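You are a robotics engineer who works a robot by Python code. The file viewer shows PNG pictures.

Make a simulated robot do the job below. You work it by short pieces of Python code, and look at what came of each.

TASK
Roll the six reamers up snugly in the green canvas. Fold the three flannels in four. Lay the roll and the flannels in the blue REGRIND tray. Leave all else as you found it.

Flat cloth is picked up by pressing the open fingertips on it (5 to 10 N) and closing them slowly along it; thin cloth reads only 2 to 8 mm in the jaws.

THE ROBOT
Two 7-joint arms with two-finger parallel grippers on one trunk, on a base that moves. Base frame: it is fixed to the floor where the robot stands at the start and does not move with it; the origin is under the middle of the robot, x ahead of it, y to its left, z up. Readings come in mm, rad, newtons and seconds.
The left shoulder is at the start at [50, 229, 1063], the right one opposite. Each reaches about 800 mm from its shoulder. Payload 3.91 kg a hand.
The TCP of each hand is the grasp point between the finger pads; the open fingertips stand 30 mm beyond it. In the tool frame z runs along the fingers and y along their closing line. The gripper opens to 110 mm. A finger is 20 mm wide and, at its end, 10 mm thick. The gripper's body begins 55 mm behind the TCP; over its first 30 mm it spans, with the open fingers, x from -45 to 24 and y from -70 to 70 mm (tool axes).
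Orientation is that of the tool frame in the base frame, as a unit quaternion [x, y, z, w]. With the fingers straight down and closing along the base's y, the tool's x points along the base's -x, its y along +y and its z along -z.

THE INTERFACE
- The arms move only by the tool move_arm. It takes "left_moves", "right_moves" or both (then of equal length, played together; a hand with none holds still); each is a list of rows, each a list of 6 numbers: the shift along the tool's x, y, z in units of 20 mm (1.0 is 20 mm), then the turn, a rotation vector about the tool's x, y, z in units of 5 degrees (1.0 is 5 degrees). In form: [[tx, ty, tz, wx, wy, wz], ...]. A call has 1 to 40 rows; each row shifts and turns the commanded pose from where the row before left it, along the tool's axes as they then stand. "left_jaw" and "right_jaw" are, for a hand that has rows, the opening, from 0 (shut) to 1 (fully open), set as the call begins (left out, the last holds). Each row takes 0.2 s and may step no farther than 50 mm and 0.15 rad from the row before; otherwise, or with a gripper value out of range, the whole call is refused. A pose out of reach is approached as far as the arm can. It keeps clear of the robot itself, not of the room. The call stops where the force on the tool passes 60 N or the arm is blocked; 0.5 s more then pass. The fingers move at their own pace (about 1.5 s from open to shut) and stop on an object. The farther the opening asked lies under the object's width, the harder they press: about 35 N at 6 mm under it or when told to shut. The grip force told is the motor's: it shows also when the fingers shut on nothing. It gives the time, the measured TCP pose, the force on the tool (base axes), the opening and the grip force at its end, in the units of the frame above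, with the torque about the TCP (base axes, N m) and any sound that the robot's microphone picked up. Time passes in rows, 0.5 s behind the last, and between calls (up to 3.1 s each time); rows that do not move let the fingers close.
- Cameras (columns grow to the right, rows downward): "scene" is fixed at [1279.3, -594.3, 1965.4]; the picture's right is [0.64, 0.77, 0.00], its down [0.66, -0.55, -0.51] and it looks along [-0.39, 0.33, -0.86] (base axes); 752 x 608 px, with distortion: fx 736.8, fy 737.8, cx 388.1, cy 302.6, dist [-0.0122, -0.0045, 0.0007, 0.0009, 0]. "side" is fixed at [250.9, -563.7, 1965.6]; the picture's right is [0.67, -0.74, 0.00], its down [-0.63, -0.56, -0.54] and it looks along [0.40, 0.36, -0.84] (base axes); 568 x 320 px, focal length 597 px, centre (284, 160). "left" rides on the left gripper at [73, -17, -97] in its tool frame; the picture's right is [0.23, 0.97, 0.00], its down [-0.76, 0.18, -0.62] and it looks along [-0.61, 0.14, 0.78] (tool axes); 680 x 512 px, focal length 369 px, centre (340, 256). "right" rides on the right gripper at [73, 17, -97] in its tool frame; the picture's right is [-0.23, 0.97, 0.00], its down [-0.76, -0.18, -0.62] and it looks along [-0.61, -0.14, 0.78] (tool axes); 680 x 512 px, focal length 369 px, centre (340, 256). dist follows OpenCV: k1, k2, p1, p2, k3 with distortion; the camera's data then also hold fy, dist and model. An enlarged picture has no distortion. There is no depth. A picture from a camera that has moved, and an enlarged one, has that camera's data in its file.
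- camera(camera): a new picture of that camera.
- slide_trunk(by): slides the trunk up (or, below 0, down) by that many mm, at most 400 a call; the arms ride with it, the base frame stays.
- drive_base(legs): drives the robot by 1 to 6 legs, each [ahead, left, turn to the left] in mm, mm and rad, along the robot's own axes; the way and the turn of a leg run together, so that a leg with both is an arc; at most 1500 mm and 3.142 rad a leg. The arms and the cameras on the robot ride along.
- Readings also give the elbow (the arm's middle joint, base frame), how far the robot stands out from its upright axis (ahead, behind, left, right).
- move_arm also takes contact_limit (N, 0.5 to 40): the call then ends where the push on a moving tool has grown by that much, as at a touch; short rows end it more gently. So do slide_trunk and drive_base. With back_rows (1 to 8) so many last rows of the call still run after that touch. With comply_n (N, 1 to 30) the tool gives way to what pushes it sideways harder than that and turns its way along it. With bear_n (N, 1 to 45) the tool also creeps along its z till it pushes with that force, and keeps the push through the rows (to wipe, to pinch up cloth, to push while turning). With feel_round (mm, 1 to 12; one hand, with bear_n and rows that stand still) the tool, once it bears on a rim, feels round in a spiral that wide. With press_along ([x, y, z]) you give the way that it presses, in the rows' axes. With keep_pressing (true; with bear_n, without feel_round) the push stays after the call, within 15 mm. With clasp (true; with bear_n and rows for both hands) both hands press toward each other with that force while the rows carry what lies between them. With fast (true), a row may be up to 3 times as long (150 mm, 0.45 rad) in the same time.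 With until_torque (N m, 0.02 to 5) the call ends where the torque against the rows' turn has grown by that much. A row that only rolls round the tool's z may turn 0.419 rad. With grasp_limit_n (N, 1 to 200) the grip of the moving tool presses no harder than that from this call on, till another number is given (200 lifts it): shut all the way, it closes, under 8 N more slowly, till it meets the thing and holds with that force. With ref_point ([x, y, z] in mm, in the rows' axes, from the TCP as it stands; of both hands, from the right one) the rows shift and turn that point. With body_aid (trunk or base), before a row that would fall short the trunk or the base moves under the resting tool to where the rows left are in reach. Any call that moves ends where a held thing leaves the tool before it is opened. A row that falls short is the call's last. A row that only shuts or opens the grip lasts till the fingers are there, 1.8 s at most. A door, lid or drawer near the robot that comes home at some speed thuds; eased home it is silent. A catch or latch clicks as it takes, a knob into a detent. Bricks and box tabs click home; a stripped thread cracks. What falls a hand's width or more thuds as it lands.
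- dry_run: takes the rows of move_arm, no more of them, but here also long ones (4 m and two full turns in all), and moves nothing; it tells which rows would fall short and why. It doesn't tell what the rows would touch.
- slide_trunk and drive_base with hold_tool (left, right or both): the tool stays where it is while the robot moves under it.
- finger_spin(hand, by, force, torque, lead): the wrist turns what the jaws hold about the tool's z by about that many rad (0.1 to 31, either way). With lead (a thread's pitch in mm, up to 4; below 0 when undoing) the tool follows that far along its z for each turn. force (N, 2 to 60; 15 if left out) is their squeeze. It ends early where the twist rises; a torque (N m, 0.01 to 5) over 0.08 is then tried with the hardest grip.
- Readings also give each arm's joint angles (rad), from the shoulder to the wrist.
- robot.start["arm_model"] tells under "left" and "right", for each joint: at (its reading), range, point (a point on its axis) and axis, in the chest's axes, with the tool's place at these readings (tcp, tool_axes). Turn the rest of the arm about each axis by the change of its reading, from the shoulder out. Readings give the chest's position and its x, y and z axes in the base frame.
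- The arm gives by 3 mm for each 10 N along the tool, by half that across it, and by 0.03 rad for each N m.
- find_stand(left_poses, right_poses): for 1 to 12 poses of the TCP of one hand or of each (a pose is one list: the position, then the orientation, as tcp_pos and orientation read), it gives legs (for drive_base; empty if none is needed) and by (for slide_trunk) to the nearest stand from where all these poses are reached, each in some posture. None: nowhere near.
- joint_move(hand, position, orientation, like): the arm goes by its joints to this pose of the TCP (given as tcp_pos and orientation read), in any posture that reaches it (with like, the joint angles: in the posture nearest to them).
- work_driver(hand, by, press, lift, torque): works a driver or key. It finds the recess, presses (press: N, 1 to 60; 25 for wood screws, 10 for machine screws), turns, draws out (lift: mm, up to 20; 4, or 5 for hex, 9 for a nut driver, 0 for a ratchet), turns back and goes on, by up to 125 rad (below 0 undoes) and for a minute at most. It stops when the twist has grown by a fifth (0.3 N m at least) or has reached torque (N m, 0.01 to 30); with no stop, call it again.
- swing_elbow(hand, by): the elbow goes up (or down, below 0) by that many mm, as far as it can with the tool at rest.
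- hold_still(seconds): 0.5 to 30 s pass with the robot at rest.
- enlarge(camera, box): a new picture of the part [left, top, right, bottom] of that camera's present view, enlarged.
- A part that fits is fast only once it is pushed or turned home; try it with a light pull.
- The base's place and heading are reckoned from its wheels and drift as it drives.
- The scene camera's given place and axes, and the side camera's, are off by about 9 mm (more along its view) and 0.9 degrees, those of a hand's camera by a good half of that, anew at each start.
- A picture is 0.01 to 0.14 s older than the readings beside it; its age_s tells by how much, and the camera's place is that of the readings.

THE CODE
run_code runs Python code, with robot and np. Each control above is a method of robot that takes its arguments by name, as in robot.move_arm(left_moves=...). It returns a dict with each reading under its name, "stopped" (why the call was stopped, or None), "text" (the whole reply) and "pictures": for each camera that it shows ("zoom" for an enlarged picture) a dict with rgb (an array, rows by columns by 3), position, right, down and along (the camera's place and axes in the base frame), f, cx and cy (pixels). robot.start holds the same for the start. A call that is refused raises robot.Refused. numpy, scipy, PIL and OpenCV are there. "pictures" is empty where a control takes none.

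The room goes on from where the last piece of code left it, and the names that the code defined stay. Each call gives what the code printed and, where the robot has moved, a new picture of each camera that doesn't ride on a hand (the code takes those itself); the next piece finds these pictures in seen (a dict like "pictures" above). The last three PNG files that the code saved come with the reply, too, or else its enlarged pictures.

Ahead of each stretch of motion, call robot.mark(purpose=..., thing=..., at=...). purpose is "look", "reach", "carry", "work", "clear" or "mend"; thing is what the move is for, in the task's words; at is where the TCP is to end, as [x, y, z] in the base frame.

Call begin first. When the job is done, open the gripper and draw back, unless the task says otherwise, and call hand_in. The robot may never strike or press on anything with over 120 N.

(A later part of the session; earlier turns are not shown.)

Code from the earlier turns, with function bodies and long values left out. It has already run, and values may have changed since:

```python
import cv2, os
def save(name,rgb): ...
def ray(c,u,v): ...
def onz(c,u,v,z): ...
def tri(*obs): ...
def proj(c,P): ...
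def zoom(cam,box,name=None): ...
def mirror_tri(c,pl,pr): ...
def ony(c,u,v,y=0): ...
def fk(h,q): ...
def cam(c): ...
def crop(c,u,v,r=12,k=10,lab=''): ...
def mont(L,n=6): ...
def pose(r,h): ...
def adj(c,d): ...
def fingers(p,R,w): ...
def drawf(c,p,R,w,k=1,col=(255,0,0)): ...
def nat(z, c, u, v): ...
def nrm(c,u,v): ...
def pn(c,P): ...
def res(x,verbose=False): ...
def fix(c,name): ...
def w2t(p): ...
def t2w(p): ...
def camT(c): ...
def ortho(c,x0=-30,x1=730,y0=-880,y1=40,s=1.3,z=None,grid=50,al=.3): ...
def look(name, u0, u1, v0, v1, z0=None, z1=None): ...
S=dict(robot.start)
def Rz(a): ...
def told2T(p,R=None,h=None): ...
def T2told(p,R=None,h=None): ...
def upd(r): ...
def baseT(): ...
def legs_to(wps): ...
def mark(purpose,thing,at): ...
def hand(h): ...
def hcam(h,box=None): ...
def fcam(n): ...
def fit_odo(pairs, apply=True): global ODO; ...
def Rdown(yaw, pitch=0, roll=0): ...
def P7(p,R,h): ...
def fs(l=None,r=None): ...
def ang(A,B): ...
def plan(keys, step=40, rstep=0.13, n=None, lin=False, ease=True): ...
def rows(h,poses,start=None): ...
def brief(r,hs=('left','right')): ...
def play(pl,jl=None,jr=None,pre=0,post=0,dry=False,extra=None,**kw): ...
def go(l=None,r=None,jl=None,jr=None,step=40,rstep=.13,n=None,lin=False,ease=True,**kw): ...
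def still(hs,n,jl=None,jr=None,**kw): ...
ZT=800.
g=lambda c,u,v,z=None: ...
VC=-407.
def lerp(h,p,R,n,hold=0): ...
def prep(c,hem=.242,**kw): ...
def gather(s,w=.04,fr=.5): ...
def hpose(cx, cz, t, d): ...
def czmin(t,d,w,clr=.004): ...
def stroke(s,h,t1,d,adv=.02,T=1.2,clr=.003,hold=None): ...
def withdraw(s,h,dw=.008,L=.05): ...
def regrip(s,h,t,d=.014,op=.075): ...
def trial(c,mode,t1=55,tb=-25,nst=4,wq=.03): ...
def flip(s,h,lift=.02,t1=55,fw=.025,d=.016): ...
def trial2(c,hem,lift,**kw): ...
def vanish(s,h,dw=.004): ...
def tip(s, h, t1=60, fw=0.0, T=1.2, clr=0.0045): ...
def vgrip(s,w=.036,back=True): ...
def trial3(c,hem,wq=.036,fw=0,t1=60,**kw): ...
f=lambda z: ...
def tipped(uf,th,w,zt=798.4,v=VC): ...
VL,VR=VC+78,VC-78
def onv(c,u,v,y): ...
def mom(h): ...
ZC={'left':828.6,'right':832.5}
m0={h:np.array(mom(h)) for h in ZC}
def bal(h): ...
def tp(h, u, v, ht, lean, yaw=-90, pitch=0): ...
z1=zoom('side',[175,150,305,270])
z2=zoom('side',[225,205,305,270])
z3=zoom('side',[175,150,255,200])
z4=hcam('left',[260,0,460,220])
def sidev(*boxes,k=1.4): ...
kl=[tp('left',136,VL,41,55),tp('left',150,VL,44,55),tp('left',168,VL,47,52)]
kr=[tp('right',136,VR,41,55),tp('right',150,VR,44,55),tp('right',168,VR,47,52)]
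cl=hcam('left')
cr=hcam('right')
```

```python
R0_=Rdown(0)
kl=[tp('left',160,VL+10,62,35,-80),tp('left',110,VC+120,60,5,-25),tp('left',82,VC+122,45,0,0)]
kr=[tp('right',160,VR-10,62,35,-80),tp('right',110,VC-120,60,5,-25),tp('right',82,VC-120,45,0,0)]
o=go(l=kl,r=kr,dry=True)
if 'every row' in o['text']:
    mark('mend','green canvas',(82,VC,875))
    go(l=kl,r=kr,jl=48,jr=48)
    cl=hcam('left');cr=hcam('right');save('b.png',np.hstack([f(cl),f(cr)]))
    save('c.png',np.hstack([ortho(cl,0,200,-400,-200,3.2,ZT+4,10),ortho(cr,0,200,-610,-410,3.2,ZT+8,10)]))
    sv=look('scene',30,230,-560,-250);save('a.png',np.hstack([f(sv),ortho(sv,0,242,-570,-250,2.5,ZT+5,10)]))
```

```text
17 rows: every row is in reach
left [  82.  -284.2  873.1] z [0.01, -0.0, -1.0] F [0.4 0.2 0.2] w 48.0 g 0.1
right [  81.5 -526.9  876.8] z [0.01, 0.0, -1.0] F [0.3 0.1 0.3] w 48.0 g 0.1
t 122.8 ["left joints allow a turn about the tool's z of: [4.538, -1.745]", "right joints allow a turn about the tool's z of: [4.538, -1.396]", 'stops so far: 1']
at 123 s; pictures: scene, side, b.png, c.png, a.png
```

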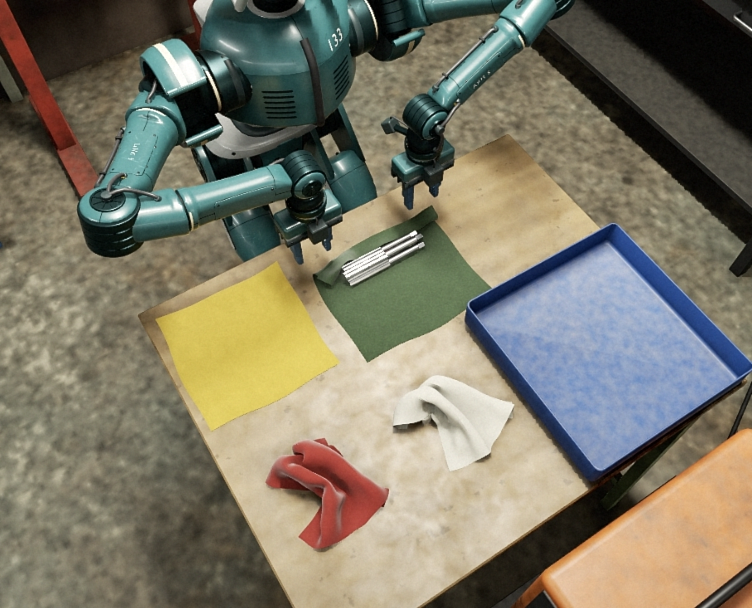

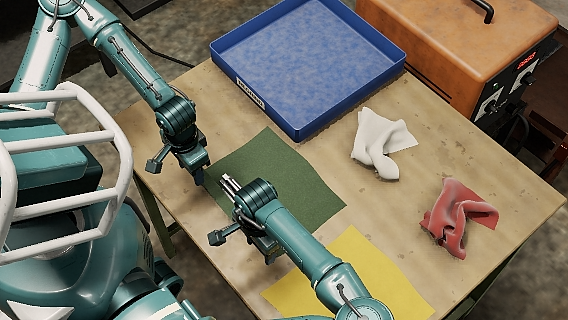

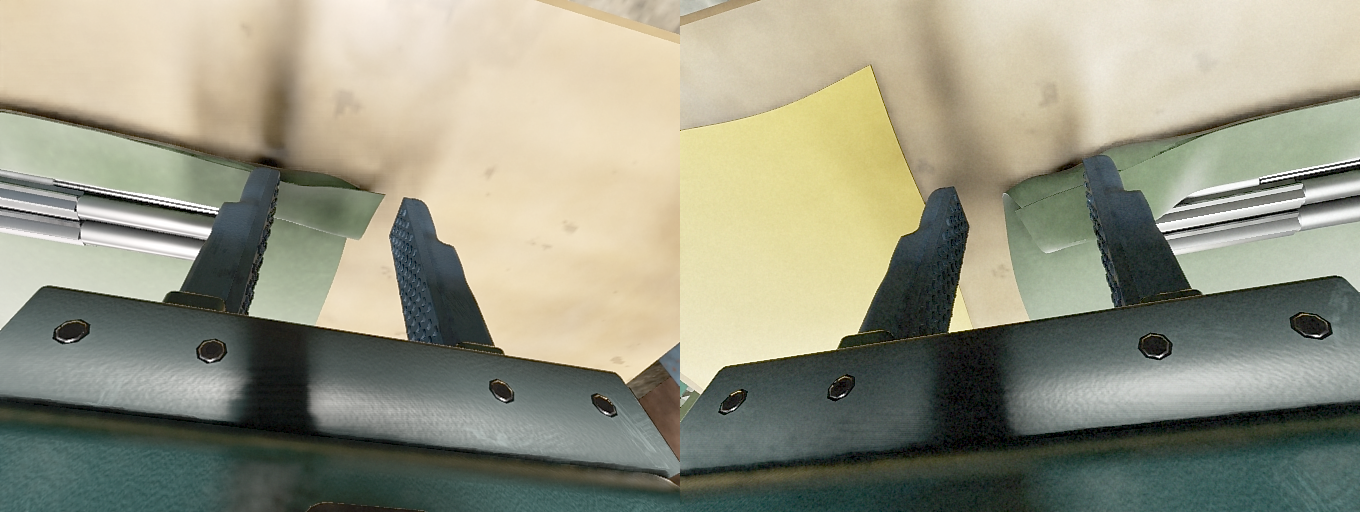

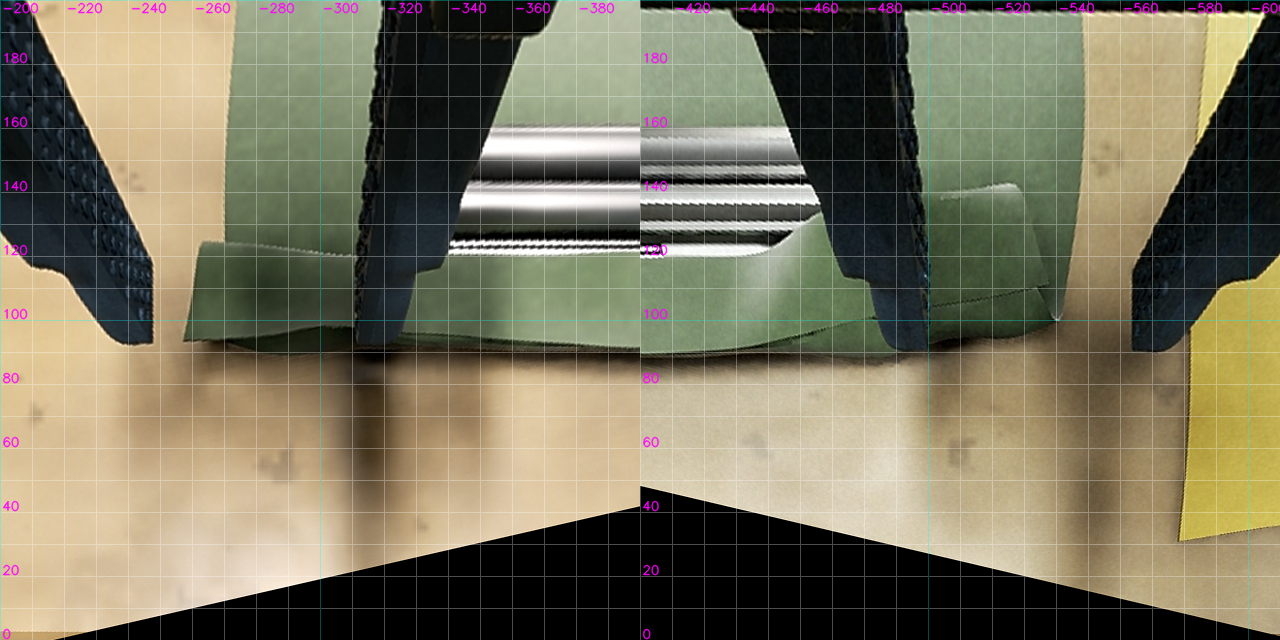

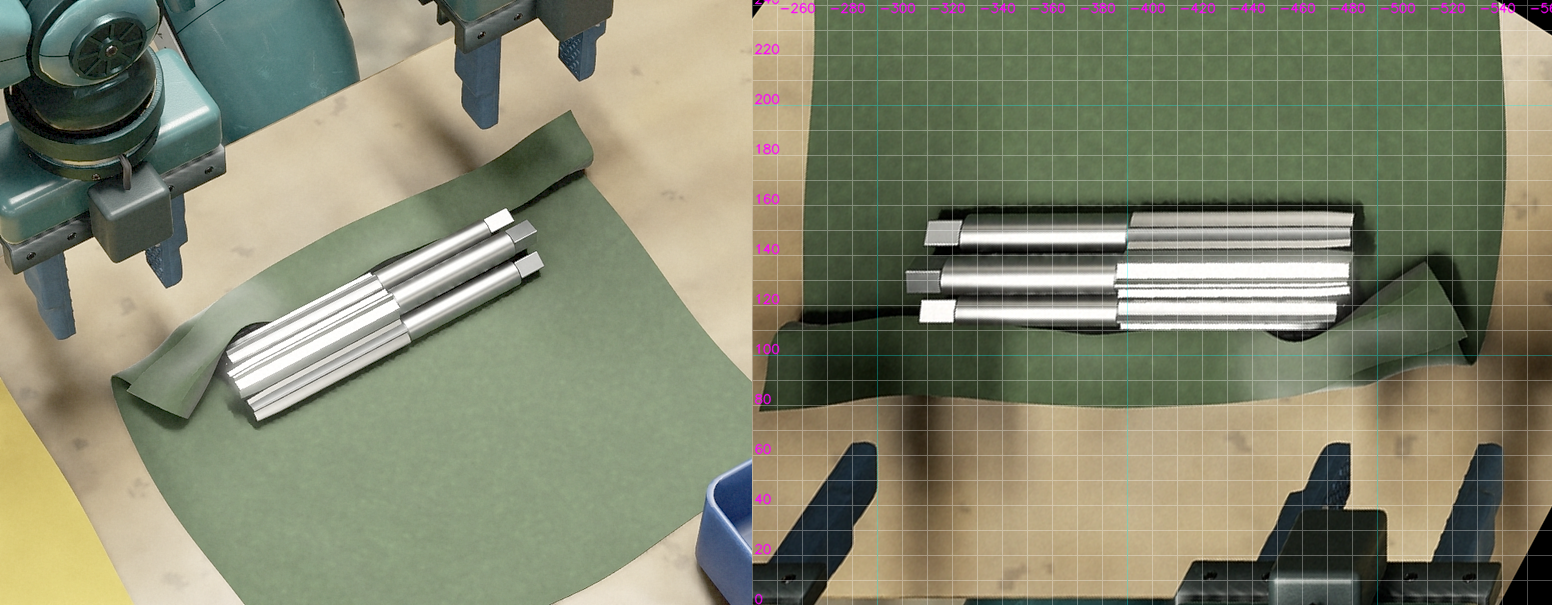

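```python
for n,a,c,b in[('L corner',(570,111),cl,(385,194)),('L crest',(592,158),cl,(361,239)),('R corner',(127,392),cr,(336,209)),('R crest',(190,417),cr,(367,253)),('R rear',(112,380),cr,(323,193))]:
    print(n,*tri((sv,*a),(c,*b)))
za=look('scene',70,150,-560,-460,ZT,ZT+20);zb_=look('scene',70,140,-330,-240,ZT,ZT+20)
zc=hcam('left',[260,150,420,270]);zd=hcam('right',[300,150,460,270])
save('a.png',np.hstack([f(za),f(zb_)]));save('b.png',np.hstack([f(zc),f(zd)]))
```

```text
L corner [  86.1 -260.7  817.9] [0.6, 0.6]
L crest [ 115.5 -265.5  814.8] [0.7, 0.7]
R corner [ 110.  -537.1  808.1] [0.2, 0.2]
R crest [ 140.5 -523.   812. ] [3.4, 3.4]
R rear [  99.7 -540.5  808.1] [0.6, 0.6]
at 123 s; pictures: a.png, b.png
```

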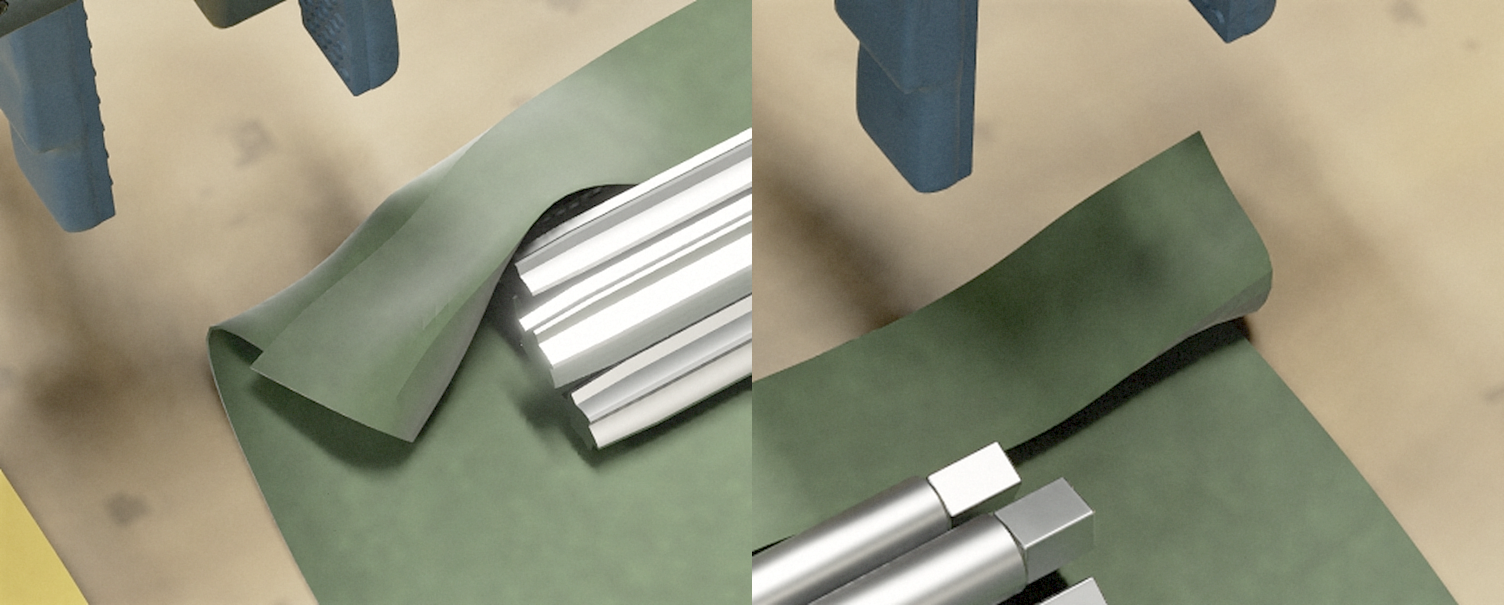

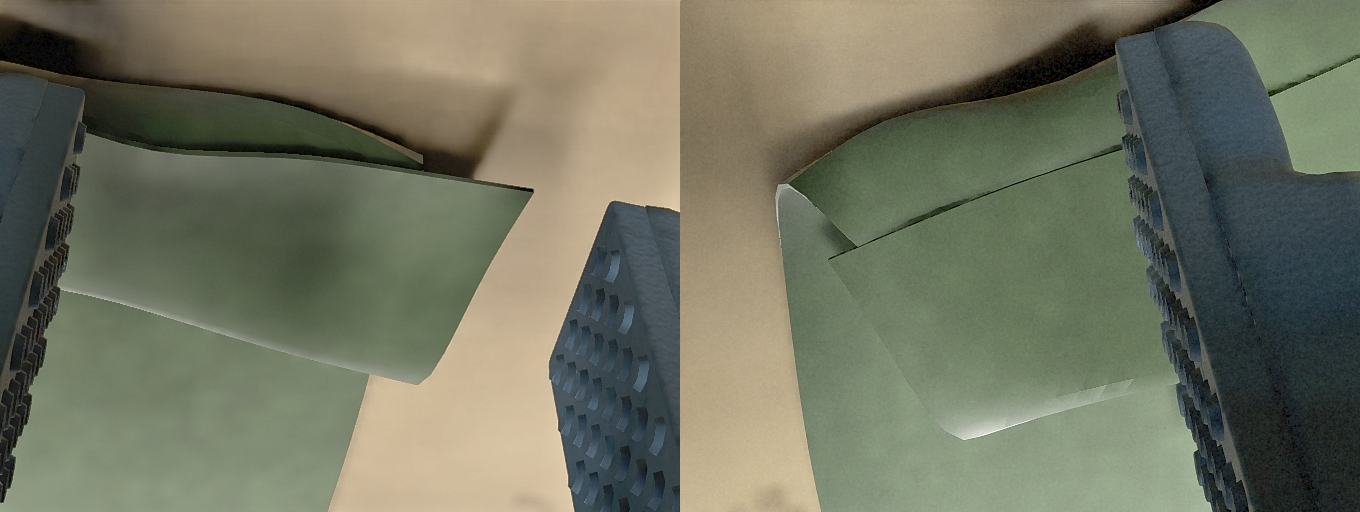

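```python
mark('mend','green canvas',(20,VC,830))
go(l=[tp('left',90,-290,25,0,0),tp('left',93,-293,4,0,0)],r=[tp('right',110,-519,28,0,0),tp('right',118,-517,4,0,0)],jl=44,jr=24,step=16)
still(['left','right'],2,bear_n=2.5)
n=8
r=upd(robot.move_arm(left_moves=[[72/20/n,0,0,0,0,0]]*n,right_moves=[[97/20/n,0,0,0,0,0]]*n,bear_n=2.5));brief(r)
cl=hcam('left');cr=hcam('right')
save('c.png',np.hstack([ortho(cl,-20,180,-400,-200,3.2,ZT-1,10),ortho(cr,-20,180,-610,-410,3.2,ZT+3,10)]))
sv=look('scene',0,200,-560,-250);save('a.png',np.hstack([f(sv),ortho(sv,-10,232,-570,-250,2.5,ZT+1,10)]))
```

```text
left [  93.4 -293.6  832.8] z [-0.0, 0.0, -1.0] F [ 0.1 -0.3  0.3] w 44.1 g 0.1
right [ 118.5 -517.4  836.5] z [-0.01, -0.0, -1.0] F [-0.3 -0.3  1. ] w 24.0 g 0.0
t 124.1 ["left joints allow a turn about the tool's z of: [4.538, -1.571]", "right joints allow a turn about the tool's z of: [4.887, -1.222]", 'stops so far: 1']
left [  93.2 -293.7  831.6] z [-0.0, 0.0, -1.0] F [ 0.  -0.3  0.5] w 44.1 g 0.1
right [ 118.2 -517.3  836. ] z [-0.01, -0.0, -1.0] F [ 0.  -0.1  1.6] w 24.0 g 0.0
t 124.9 ["left joints allow a turn about the tool's z of: [4.538, -1.571]", "right joints allow a turn about the tool's z of: [4.712, -1.222]", 'stops so far: 1']
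left [  21.5 -293.8  830.1] z [-0.0, 0.0, -1.0] F [1.  0.2 2.7] w 44.1 g 0.0
right [  20.6 -517.6  832.3] z [-0.0, 0.0, -1.0] F [0.7 0.2 3. ] w 24.0 g 0.5
t 126.9 ["left joints allow a turn about the tool's z of: [4.712, -1.222]", "right joints allow a turn about the tool's z of: [4.363, -1.571]", 'stops so far: 1']
at 127 s; pictures: scene, side, c.png, a.png
```

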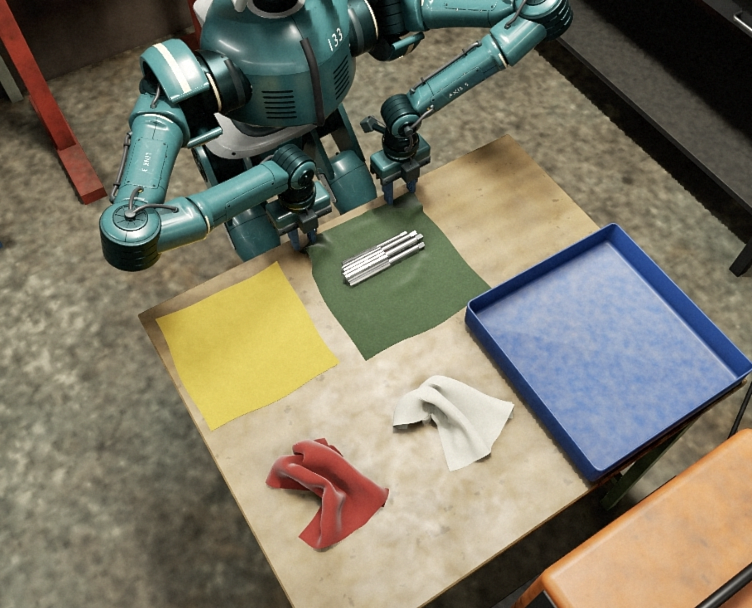

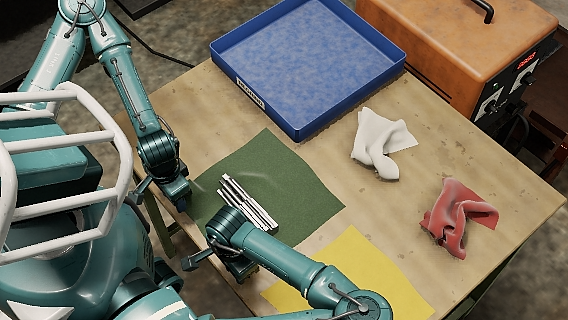

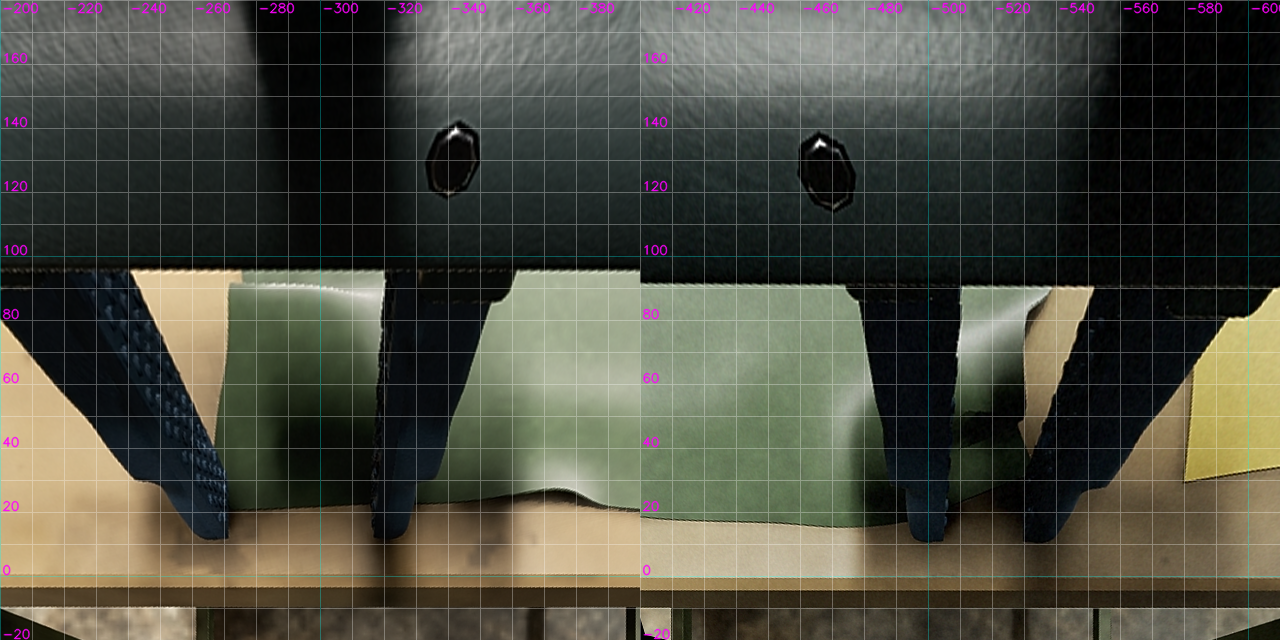

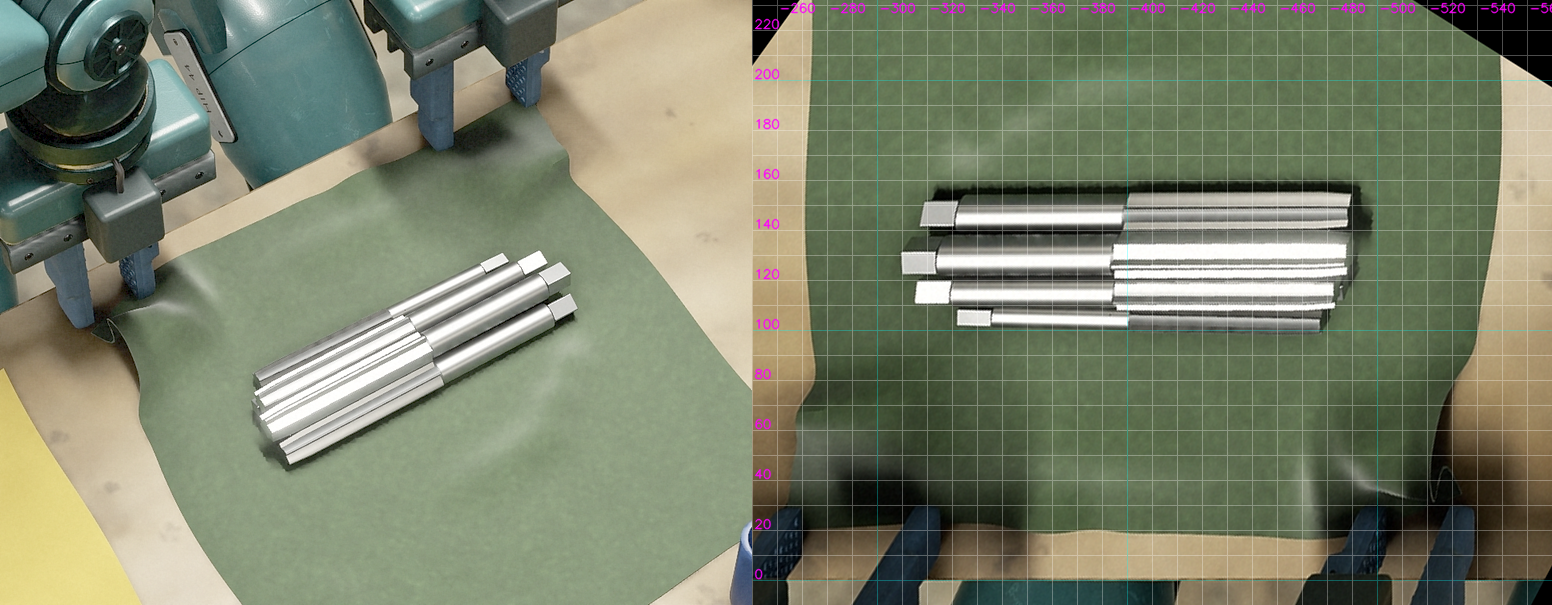

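```python
f0={}
def tare(hs):
    for h in hs: m0[h]=np.array(mom(h));f0[h]=pose(S,h)[1].T@np.array(S[h+'_wrist_force'])
def load(h):
    F=pose(S,h)[1].T@np.array(S[h+'_wrist_force'])-f0[h];M=np.array(mom(h))-m0[h]
    return M[0]+.03*F[1],-F[2]
def press(hs,down,F=8,tol=.45,it=2):
    tare(hs)
    a={h+'_moves':[[0,0,down/40,0,0,0]]*2+[[0]*6]*3 for h in hs}
    r=upd(robot.move_arm(**a,bear_n=F));brief(r,hs)
    for i in range(it+1):
        e={}
        for h in hs:
            M,N=load(h);half=(S[h+'_gripper_width']+10)/2e3;b=M/max(N,1)/half
            e[h]=np.degrees(M*.03)*(1.8 if abs(b)>.85 else 1) if abs(b)>tol else 0
            print(h,'balance',round(b,2),'N',round(N,1),'corr',round(e[h],2))
        if i==it or not any(e.values()): break
        r=upd(robot.move_arm(**{h+'_moves':[[0,0,0,e[h]/5,0,0]]+[[0]*6]*2 for h in hs},bear_n=F))
mark('reach','green canvas',(30,VC,830))
go(l=[tp('left',23,-294,7,0,0),tp('left',28,-296,6,0,0)],r=[tp('right',23,-515,14,0,0),tp('right',31,-503,10,0,0)],n=4,ease=False)
go(l=[tp('left',28,-296,4,0,0)],r=[tp('right',31,-503,5,0,0)],jr=44,n=2,ease=False)
cr=hcam('right');save('a.png',ortho(cr,-20,100,-570,-440,5,ZT+3,10))
press(['left','right'],4)
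cl=hcam('left');cr=hcam('right')
save('c.png',np.hstack([ortho(cl,-20,100,-360,-230,5,ZT-1,10),ortho(cr,-20,100,-570,-440,5,ZT+3,10)]))
```

```text
left [  27.8 -296.   833.9] z [-0.0, 0.0, -1.0] F [0.3 0.1 0. ] w 44.1 g 0.0
right [  31.5 -502.6  841.9] z [-0.01, -0.0, -1.0] F [-0.2  0.1  0. ] w 24.0 g 0.1
t 128.1 ["left joints allow a turn about the tool's z of: [4.712, -1.222]", "right joints allow a turn about the tool's z of: [4.363, -1.571]", 'stops so far: 1']
left [  28.1 -295.5  832.6] z [-0.01, -0.0, -1.0] F [0.2 0.1 0.1] w 44.1 g 0.0
right [  30.8 -502.8  837.3] z [0.0, -0.01, -1.0] F [-0.1  0.1  0.2] w 43.8 g 0.1
t 128.9 ["left joints allow a turn about the tool's z of: [4.712, -1.222]", "right joints allow a turn about the tool's z of: [4.363, -1.571]", 'stops so far: 1']
left [  27.6 -295.8  829.7] z [-0.0, -0.01, -1.0] F [0.6 1.3 6. ] w 43.8 g 0.1
right [  31.  -502.8  832.2] z [0.0, 0.0, -1.0] F [-0.2 -1.3  6.3] w 43.8 g 0.0
t 130.1 ["left joints allow a turn about the tool's z of: [4.712, -1.222]", "right joints allow a turn about the tool's z of: [4.363, -1.571]", 'stops so far: 1']
left balance 0.61 N 5.9 corr 0.17
right balance -0.9 N 6.1 corr -0.46
left balance 0.47 N 7.0 corr 0.15
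right balance -0.17 N 9.4 corr 0
left balance 0.16 N 6.5 corr 0
right balance -0.3 N 9.3 corr 0
at 132 s; pictures: scene, side, a.png, c.png
```

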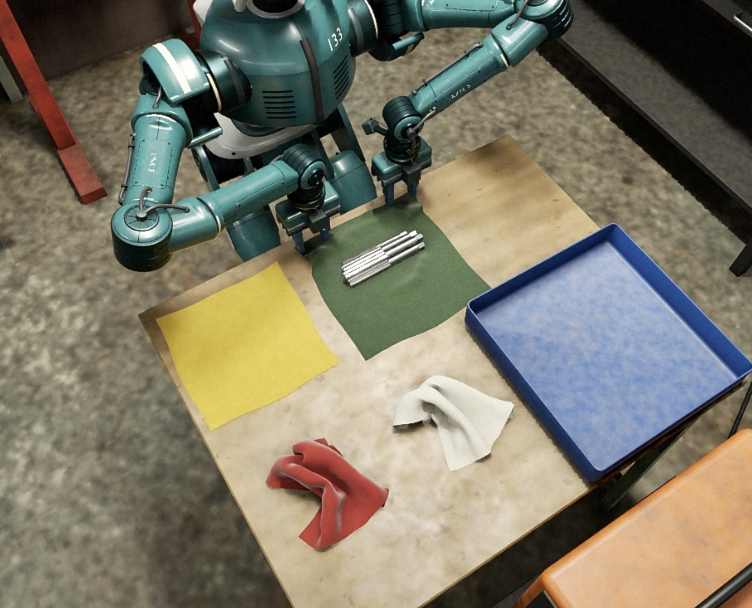

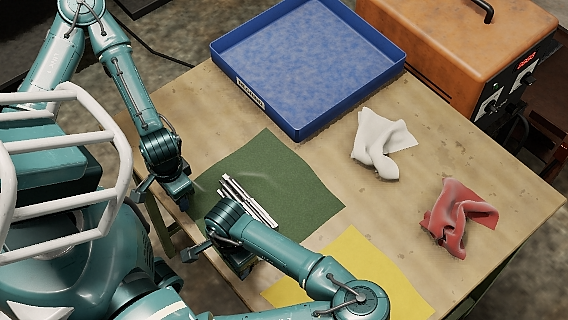

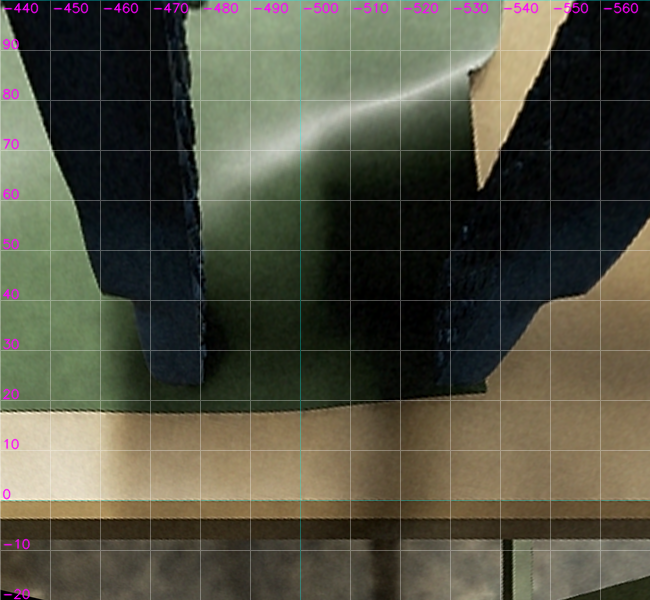

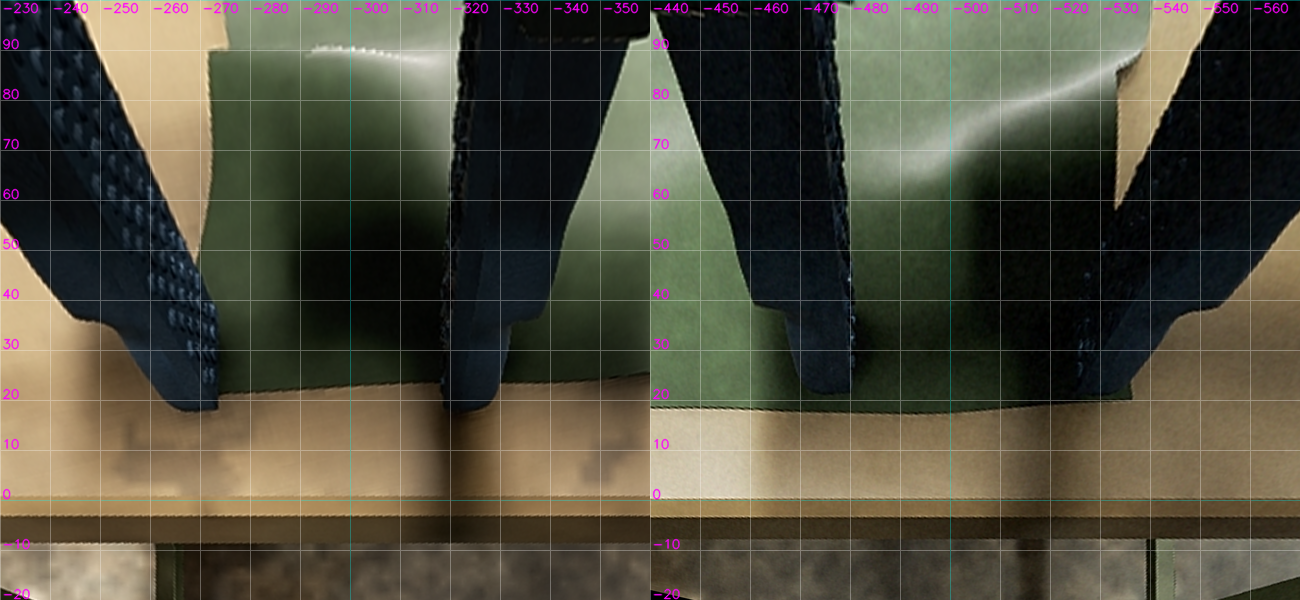

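```python
mark('work','green canvas',(30,VC,830))
r=upd(robot.move_arm(left_moves=[[0,-.25,0,0,0,0]]*3+[[0]*6]*3,right_moves=[[0,.25,0,0,0,0]]*3+[[0]*6]*3,left_jaw=0,right_jaw=0,bear_n=8));brief(r)
cl=hcam('left',[200,80,480,300]);cr=hcam('right',[200,80,480,300]);sv=look('scene',0,200,-560,-250)
save('a.png',np.hstack([f(cl),f(cr)]));save('b.png',f(sv))
```

```text
left [  28.3 -310.7  829.7] z [0.0, -0.01, -1.0] F [0.2 1.2 8.8] w 2.4 g 7.4
right [  31.3 -488.   832.6] z [0.01, 0.0, -1.0] F [ 1.4 -1.7  8.1] w 1.8 g 34.6
t 133.1 ["left joints allow a turn about the tool's z of: [4.712, -1.222]", "right joints allow a turn about the tool's z of: [4.363, -1.571]", 'stops so far: 1']
at 133 s; pictures: scene, side, a.png, b.png
```

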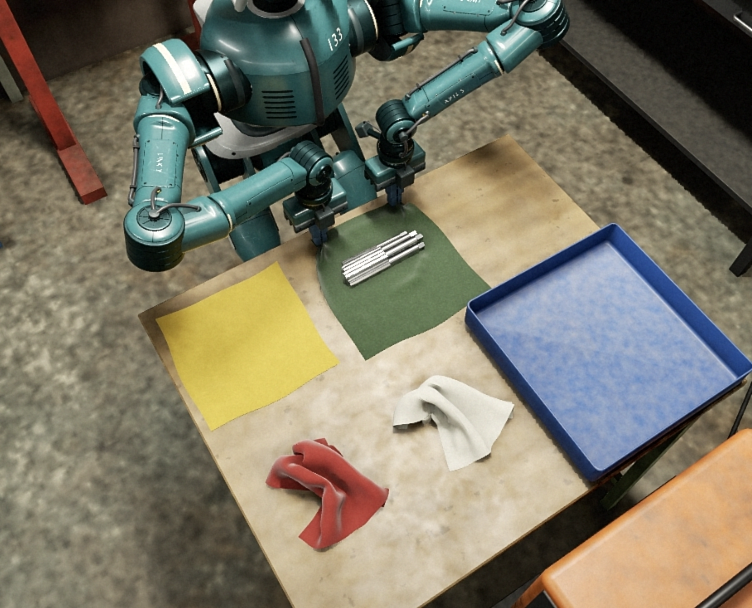

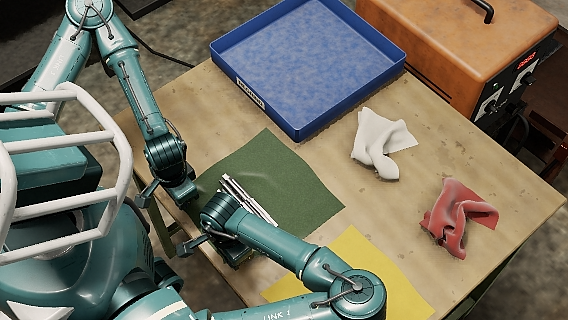

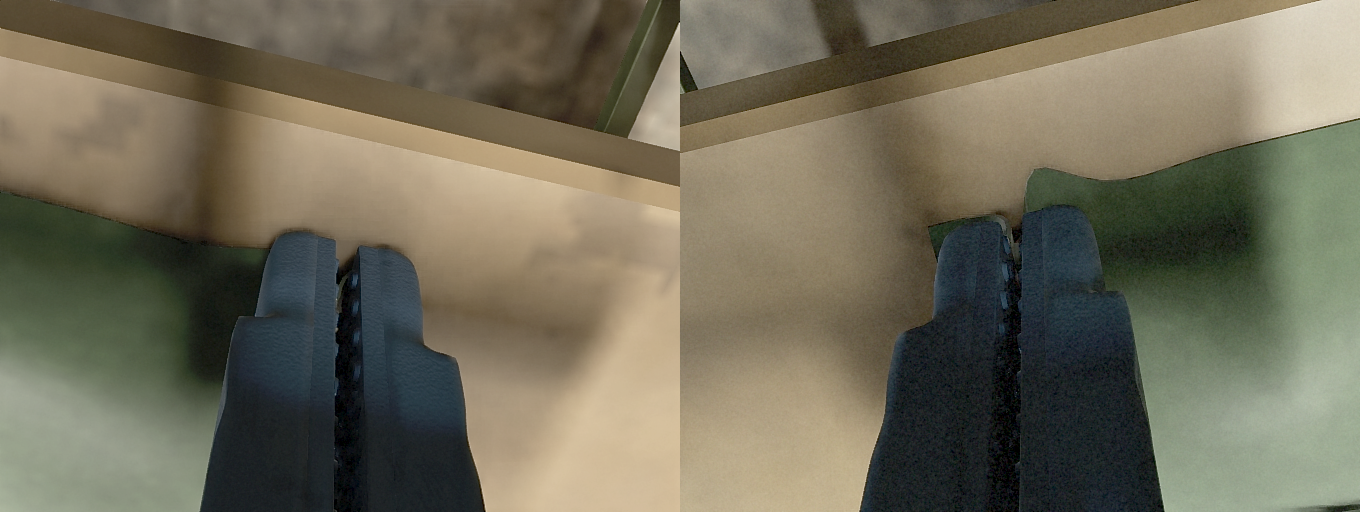

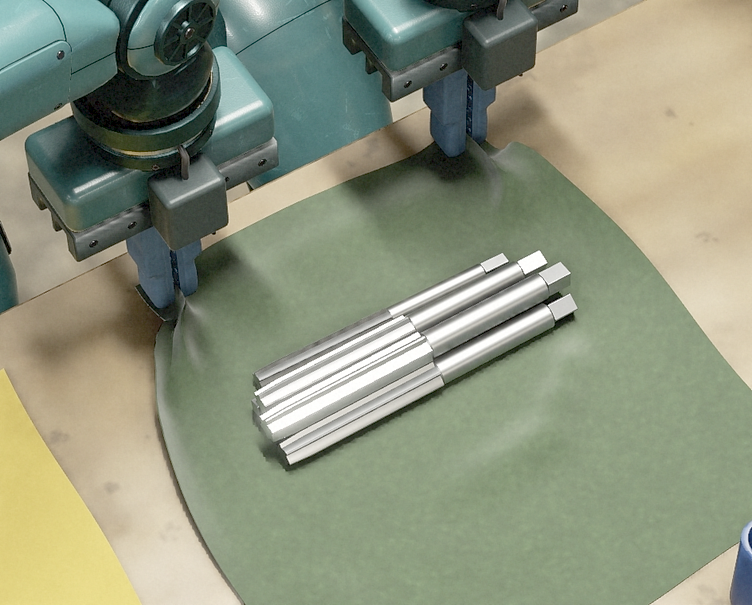

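```python
VL,VR=-310.7,-488.
arc=[(33,13,5),(50,40,18),(76,57,32),(106,60,44),(134,48,52),(150,32,55)]
kl=[tp('left',u,VL,h,0,0,-a) for u,h,a in arc];kr=[tp('right',u,VR,h,0,0,-a) for u,h,a in arc]
o=go(l=kl,r=kr,dry=True)
if 'every row' in o['text']:
    mark('work','green canvas',(kl[-1][0]+kr[-1][0])/2)
    go(l=kl,r=kr,step=20,rstep=.11)
    go(l=[tp('left',158,VL,22,0,0,-55)],r=[tp('right',158,VR,22,0,0,-55)],step=4,ease=False,contact_limit=1.8)
    cl=hcam('left');cr=hcam('right');save('b.png',np.hstack([f(cl),f(cr)]))
    save('a.png',sidev([185,140,315,260],[225,195,305,260]))
```

```text
9 rows: every row is in reach
left [ 173.5 -310.4  845.4] z [-0.82, -0.0, -0.57] F [0.3 0.3 2.4] w 2.4 g 7.7
right [ 174.1 -488.5  848.4] z [-0.82, 0.01, -0.57] F [ 0.  -0.4  1.4] w 1.8 g 34.6
t 136.2 ["left joints allow a turn about the tool's z of: [3.84, -2.443]", "right joints allow a turn about the tool's z of: [5.585, -0.698]", 'stops so far: 1']
left [ 183.2 -310.2  837.8] z [-0.82, -0.0, -0.58] F [-0.1 -0.2  2. ] w 2.4 g 7.7
right [ 182.3 -488.1  842.2] z [-0.82, -0.0, -0.57] F [-0.3 -0.1  1.2] w 1.8 g 34.8
t 137.4 ["left joints allow a turn about the tool's z of: [3.665, -2.443]", "right joints allow a turn about the tool's z of: [5.585, -0.698]", 'stops so far: 1']
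at 138 s; pictures: scene, side, b.png, a.png
```

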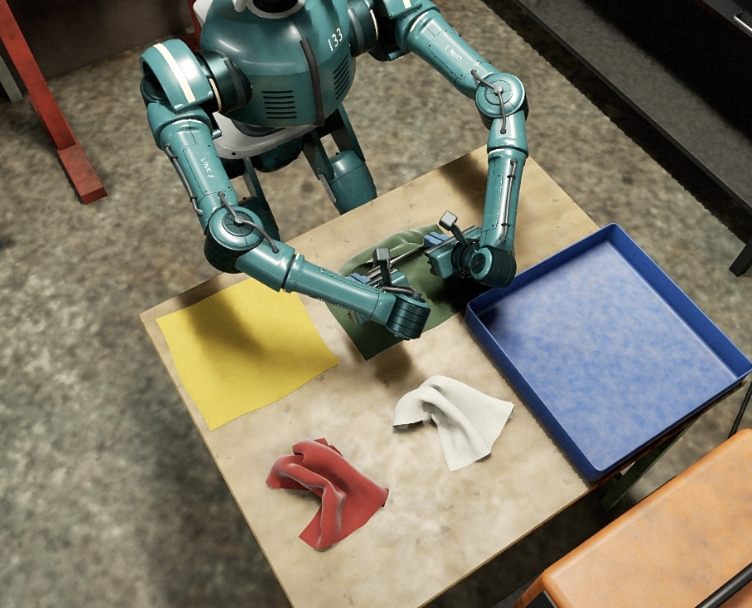

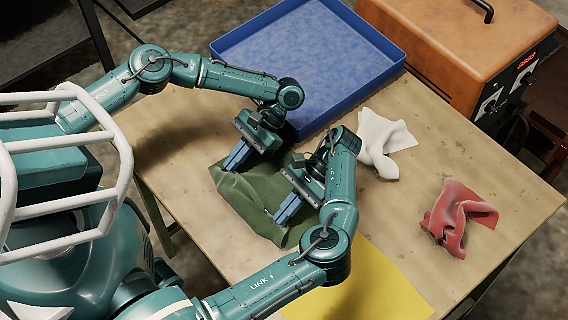

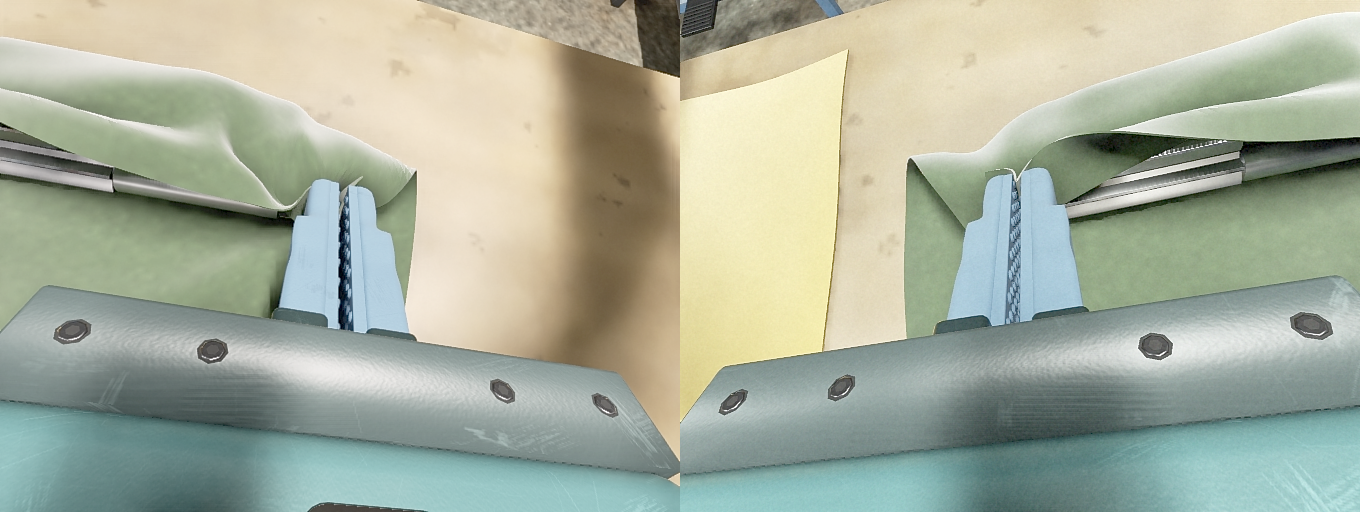

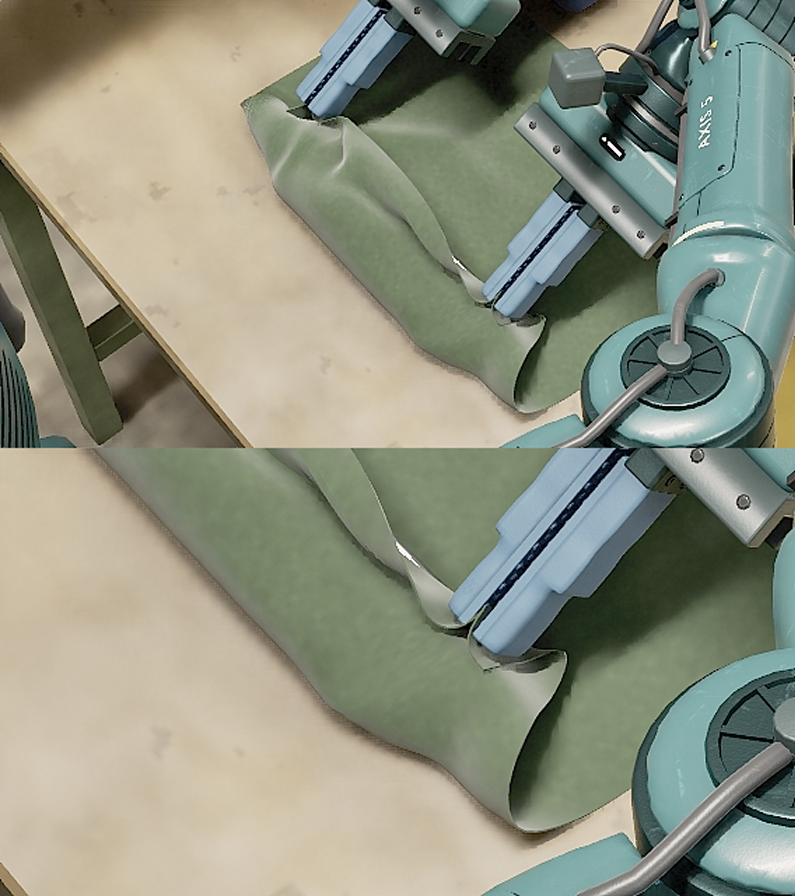

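```python
go(l=[tp('left',174,VL+3,13,0,0,-55)],r=[tp('right',174,VR-3,13,0,0,-55)],step=4,ease=False,contact_limit=1.6)
cl=hcam('left');cr=hcam('right');save('b.png',np.hstack([f(cl),f(cr)]))
save('a.png',sidev([185,140,315,260],[225,195,305,260]))
for h in ZC: p,R=hand(h);print(p+R@[0,0,30])
```

```text
left [ 195.2 -308.8  831.6] z [-0.82, 0.0, -0.58] F [0.5 0.2 0.9] w 2.4 g 7.0
right [ 195.5 -490.2  835. ] z [-0.82, -0.0, -0.58] F [ 0.8 -0.2  1.5] w 1.8 g 35.0
t 139.2 ["left joints allow a turn about the tool's z of: [3.665, -2.443]", "right joints allow a turn about the tool's z of: [5.585, -0.524]", 'stops so far: 1', "stopped in row 5 (right hand): the force on the tool changed by as much as was asked; the commanded pose now lies on the row's line, as far along as the tool got"]
[ 170.7 -308.8  814.2]
[ 171.  -490.2  817.7]
at 139 s; pictures: scene, side, b.png, a.png
```

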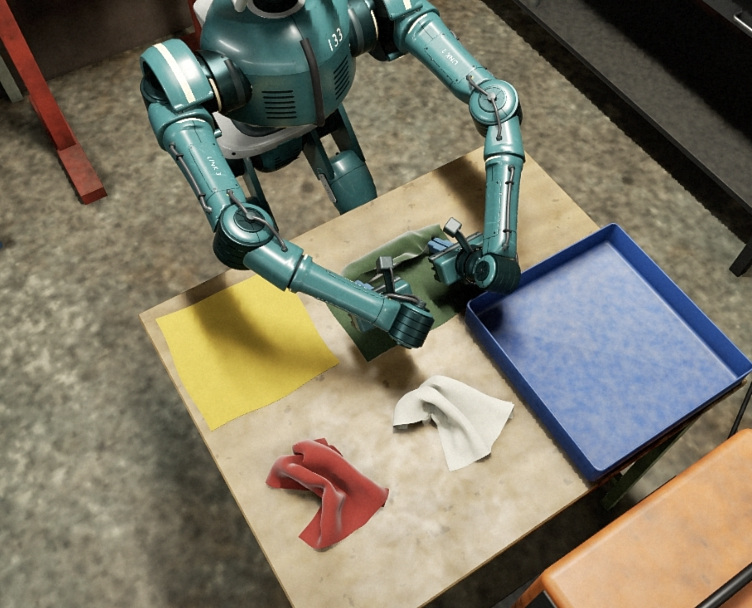

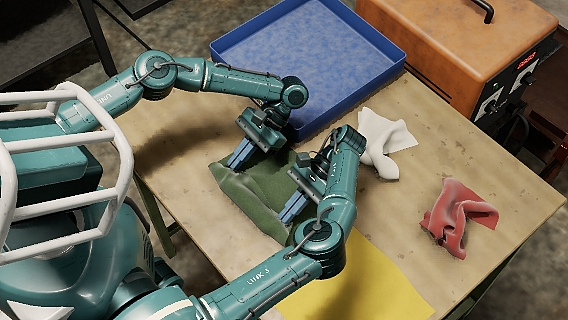

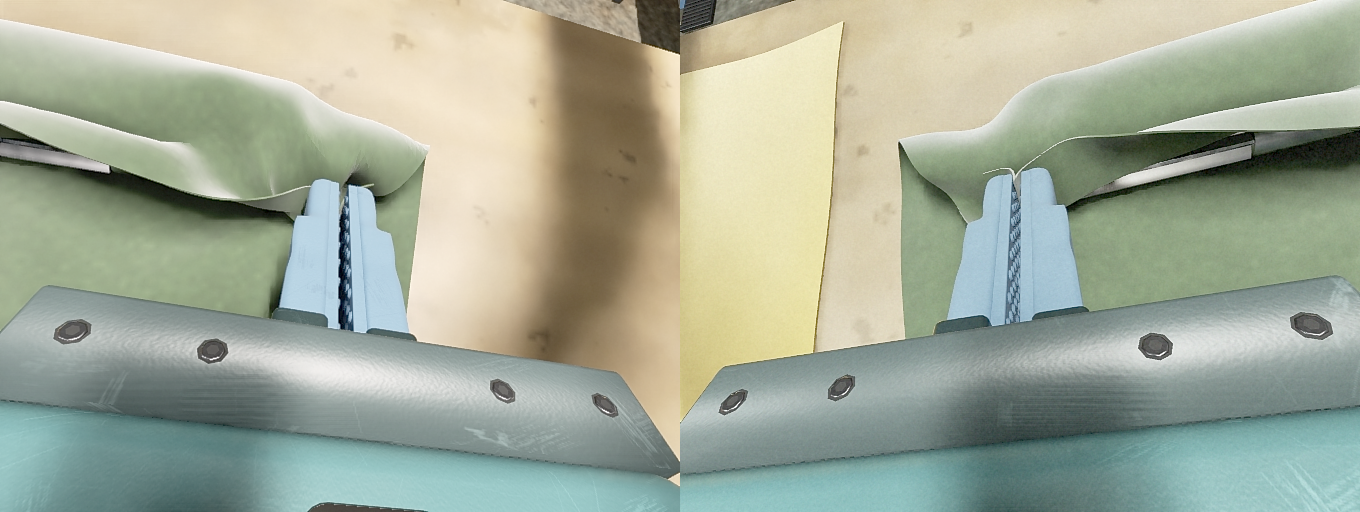

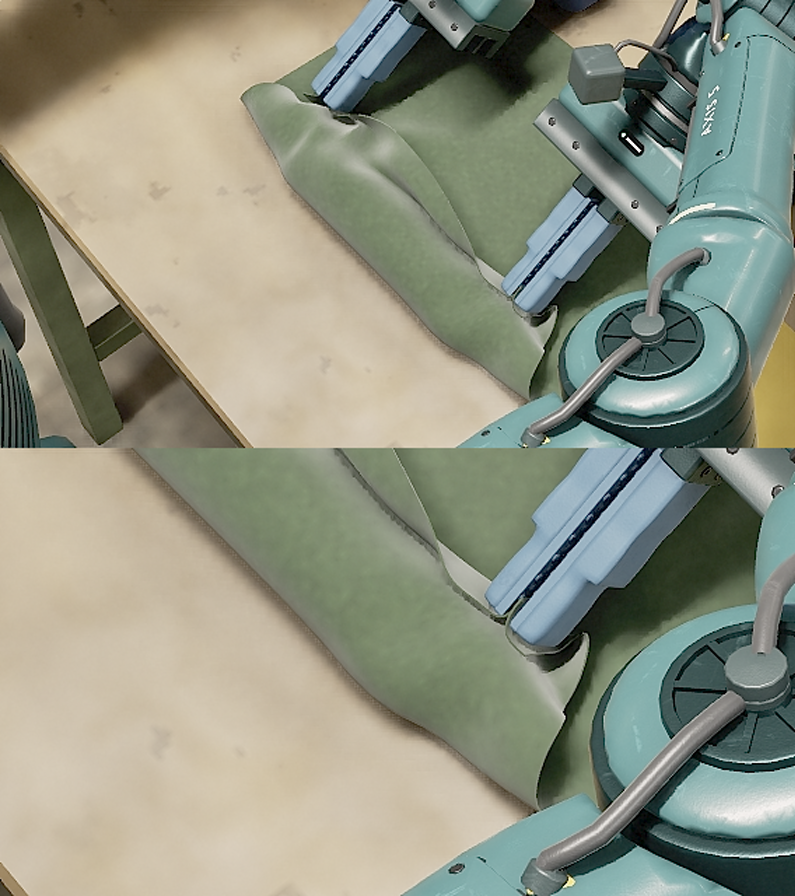

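```python
mark('clear','green canvas',(200,VC,840))
still(['left','right'],2,jl=26,jr=26)
kl=[tp('left',184,-308,27,0,0,-52),tp('left',225,-298,50,0,0,-25),tp('left',298,-287,22,0,0,0)]
kr=[tp('right',184,-491,27,0,0,-52),tp('right',225,-508,50,0,0,-25),tp('right',298,-525,22,0,0,0)]
o=go(l=kl,r=kr,dry=True)
if 'every row' in o['text']:
    mark('reach','green canvas',(300,VC,852))
    go(l=kl,r=kr)
    cl=hcam('left');cr=hcam('right')
    save('c.png',np.hstack([ortho(cl,220,350,-350,-220,5,ZT-1,10),ortho(cr,220,350,-590,-460,5,ZT+3,10)]))
    save('a.png',sidev([185,140,315,260]))
    sv=look('scene',60,240,-560,-250);save('b.png',f(sv))
```

```text
left [ 195.1 -308.7  831.7] z [-0.82, 0.0, -0.58] F [0.4 0.2 0.4] w 26.4 g 0.0
right [ 195.4 -490.1  835. ] z [-0.82, -0.0, -0.57] F [-0.1 -0.4 -0.3] w 25.8 g 0.2
t 140.1 ["left joints allow a turn about the tool's z of: [3.665, -2.443]", "right joints allow a turn about the tool's z of: [5.585, -0.524]", 'stops so far: 1']
9 rows: every row is in reach
left [ 298.3 -287.2  849.9] z [-0.01, -0.0, -1.0] F [0.2 0.1 0.2] w 26.4 g 0.1
right [ 297.8 -525.7  854.3] z [-0.0, -0.0, -1.0] F [-0.3 -0.  -0.3] w 25.8 g 0.1
t 142.4 ["left joints allow a turn about the tool's z of: [3.84, -2.269]", "right joints allow a turn about the tool's z of: [5.411, -0.698]", 'stops so far: 1']
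at 142 s; pictures: scene, side, c.png, a.png, b.png
```

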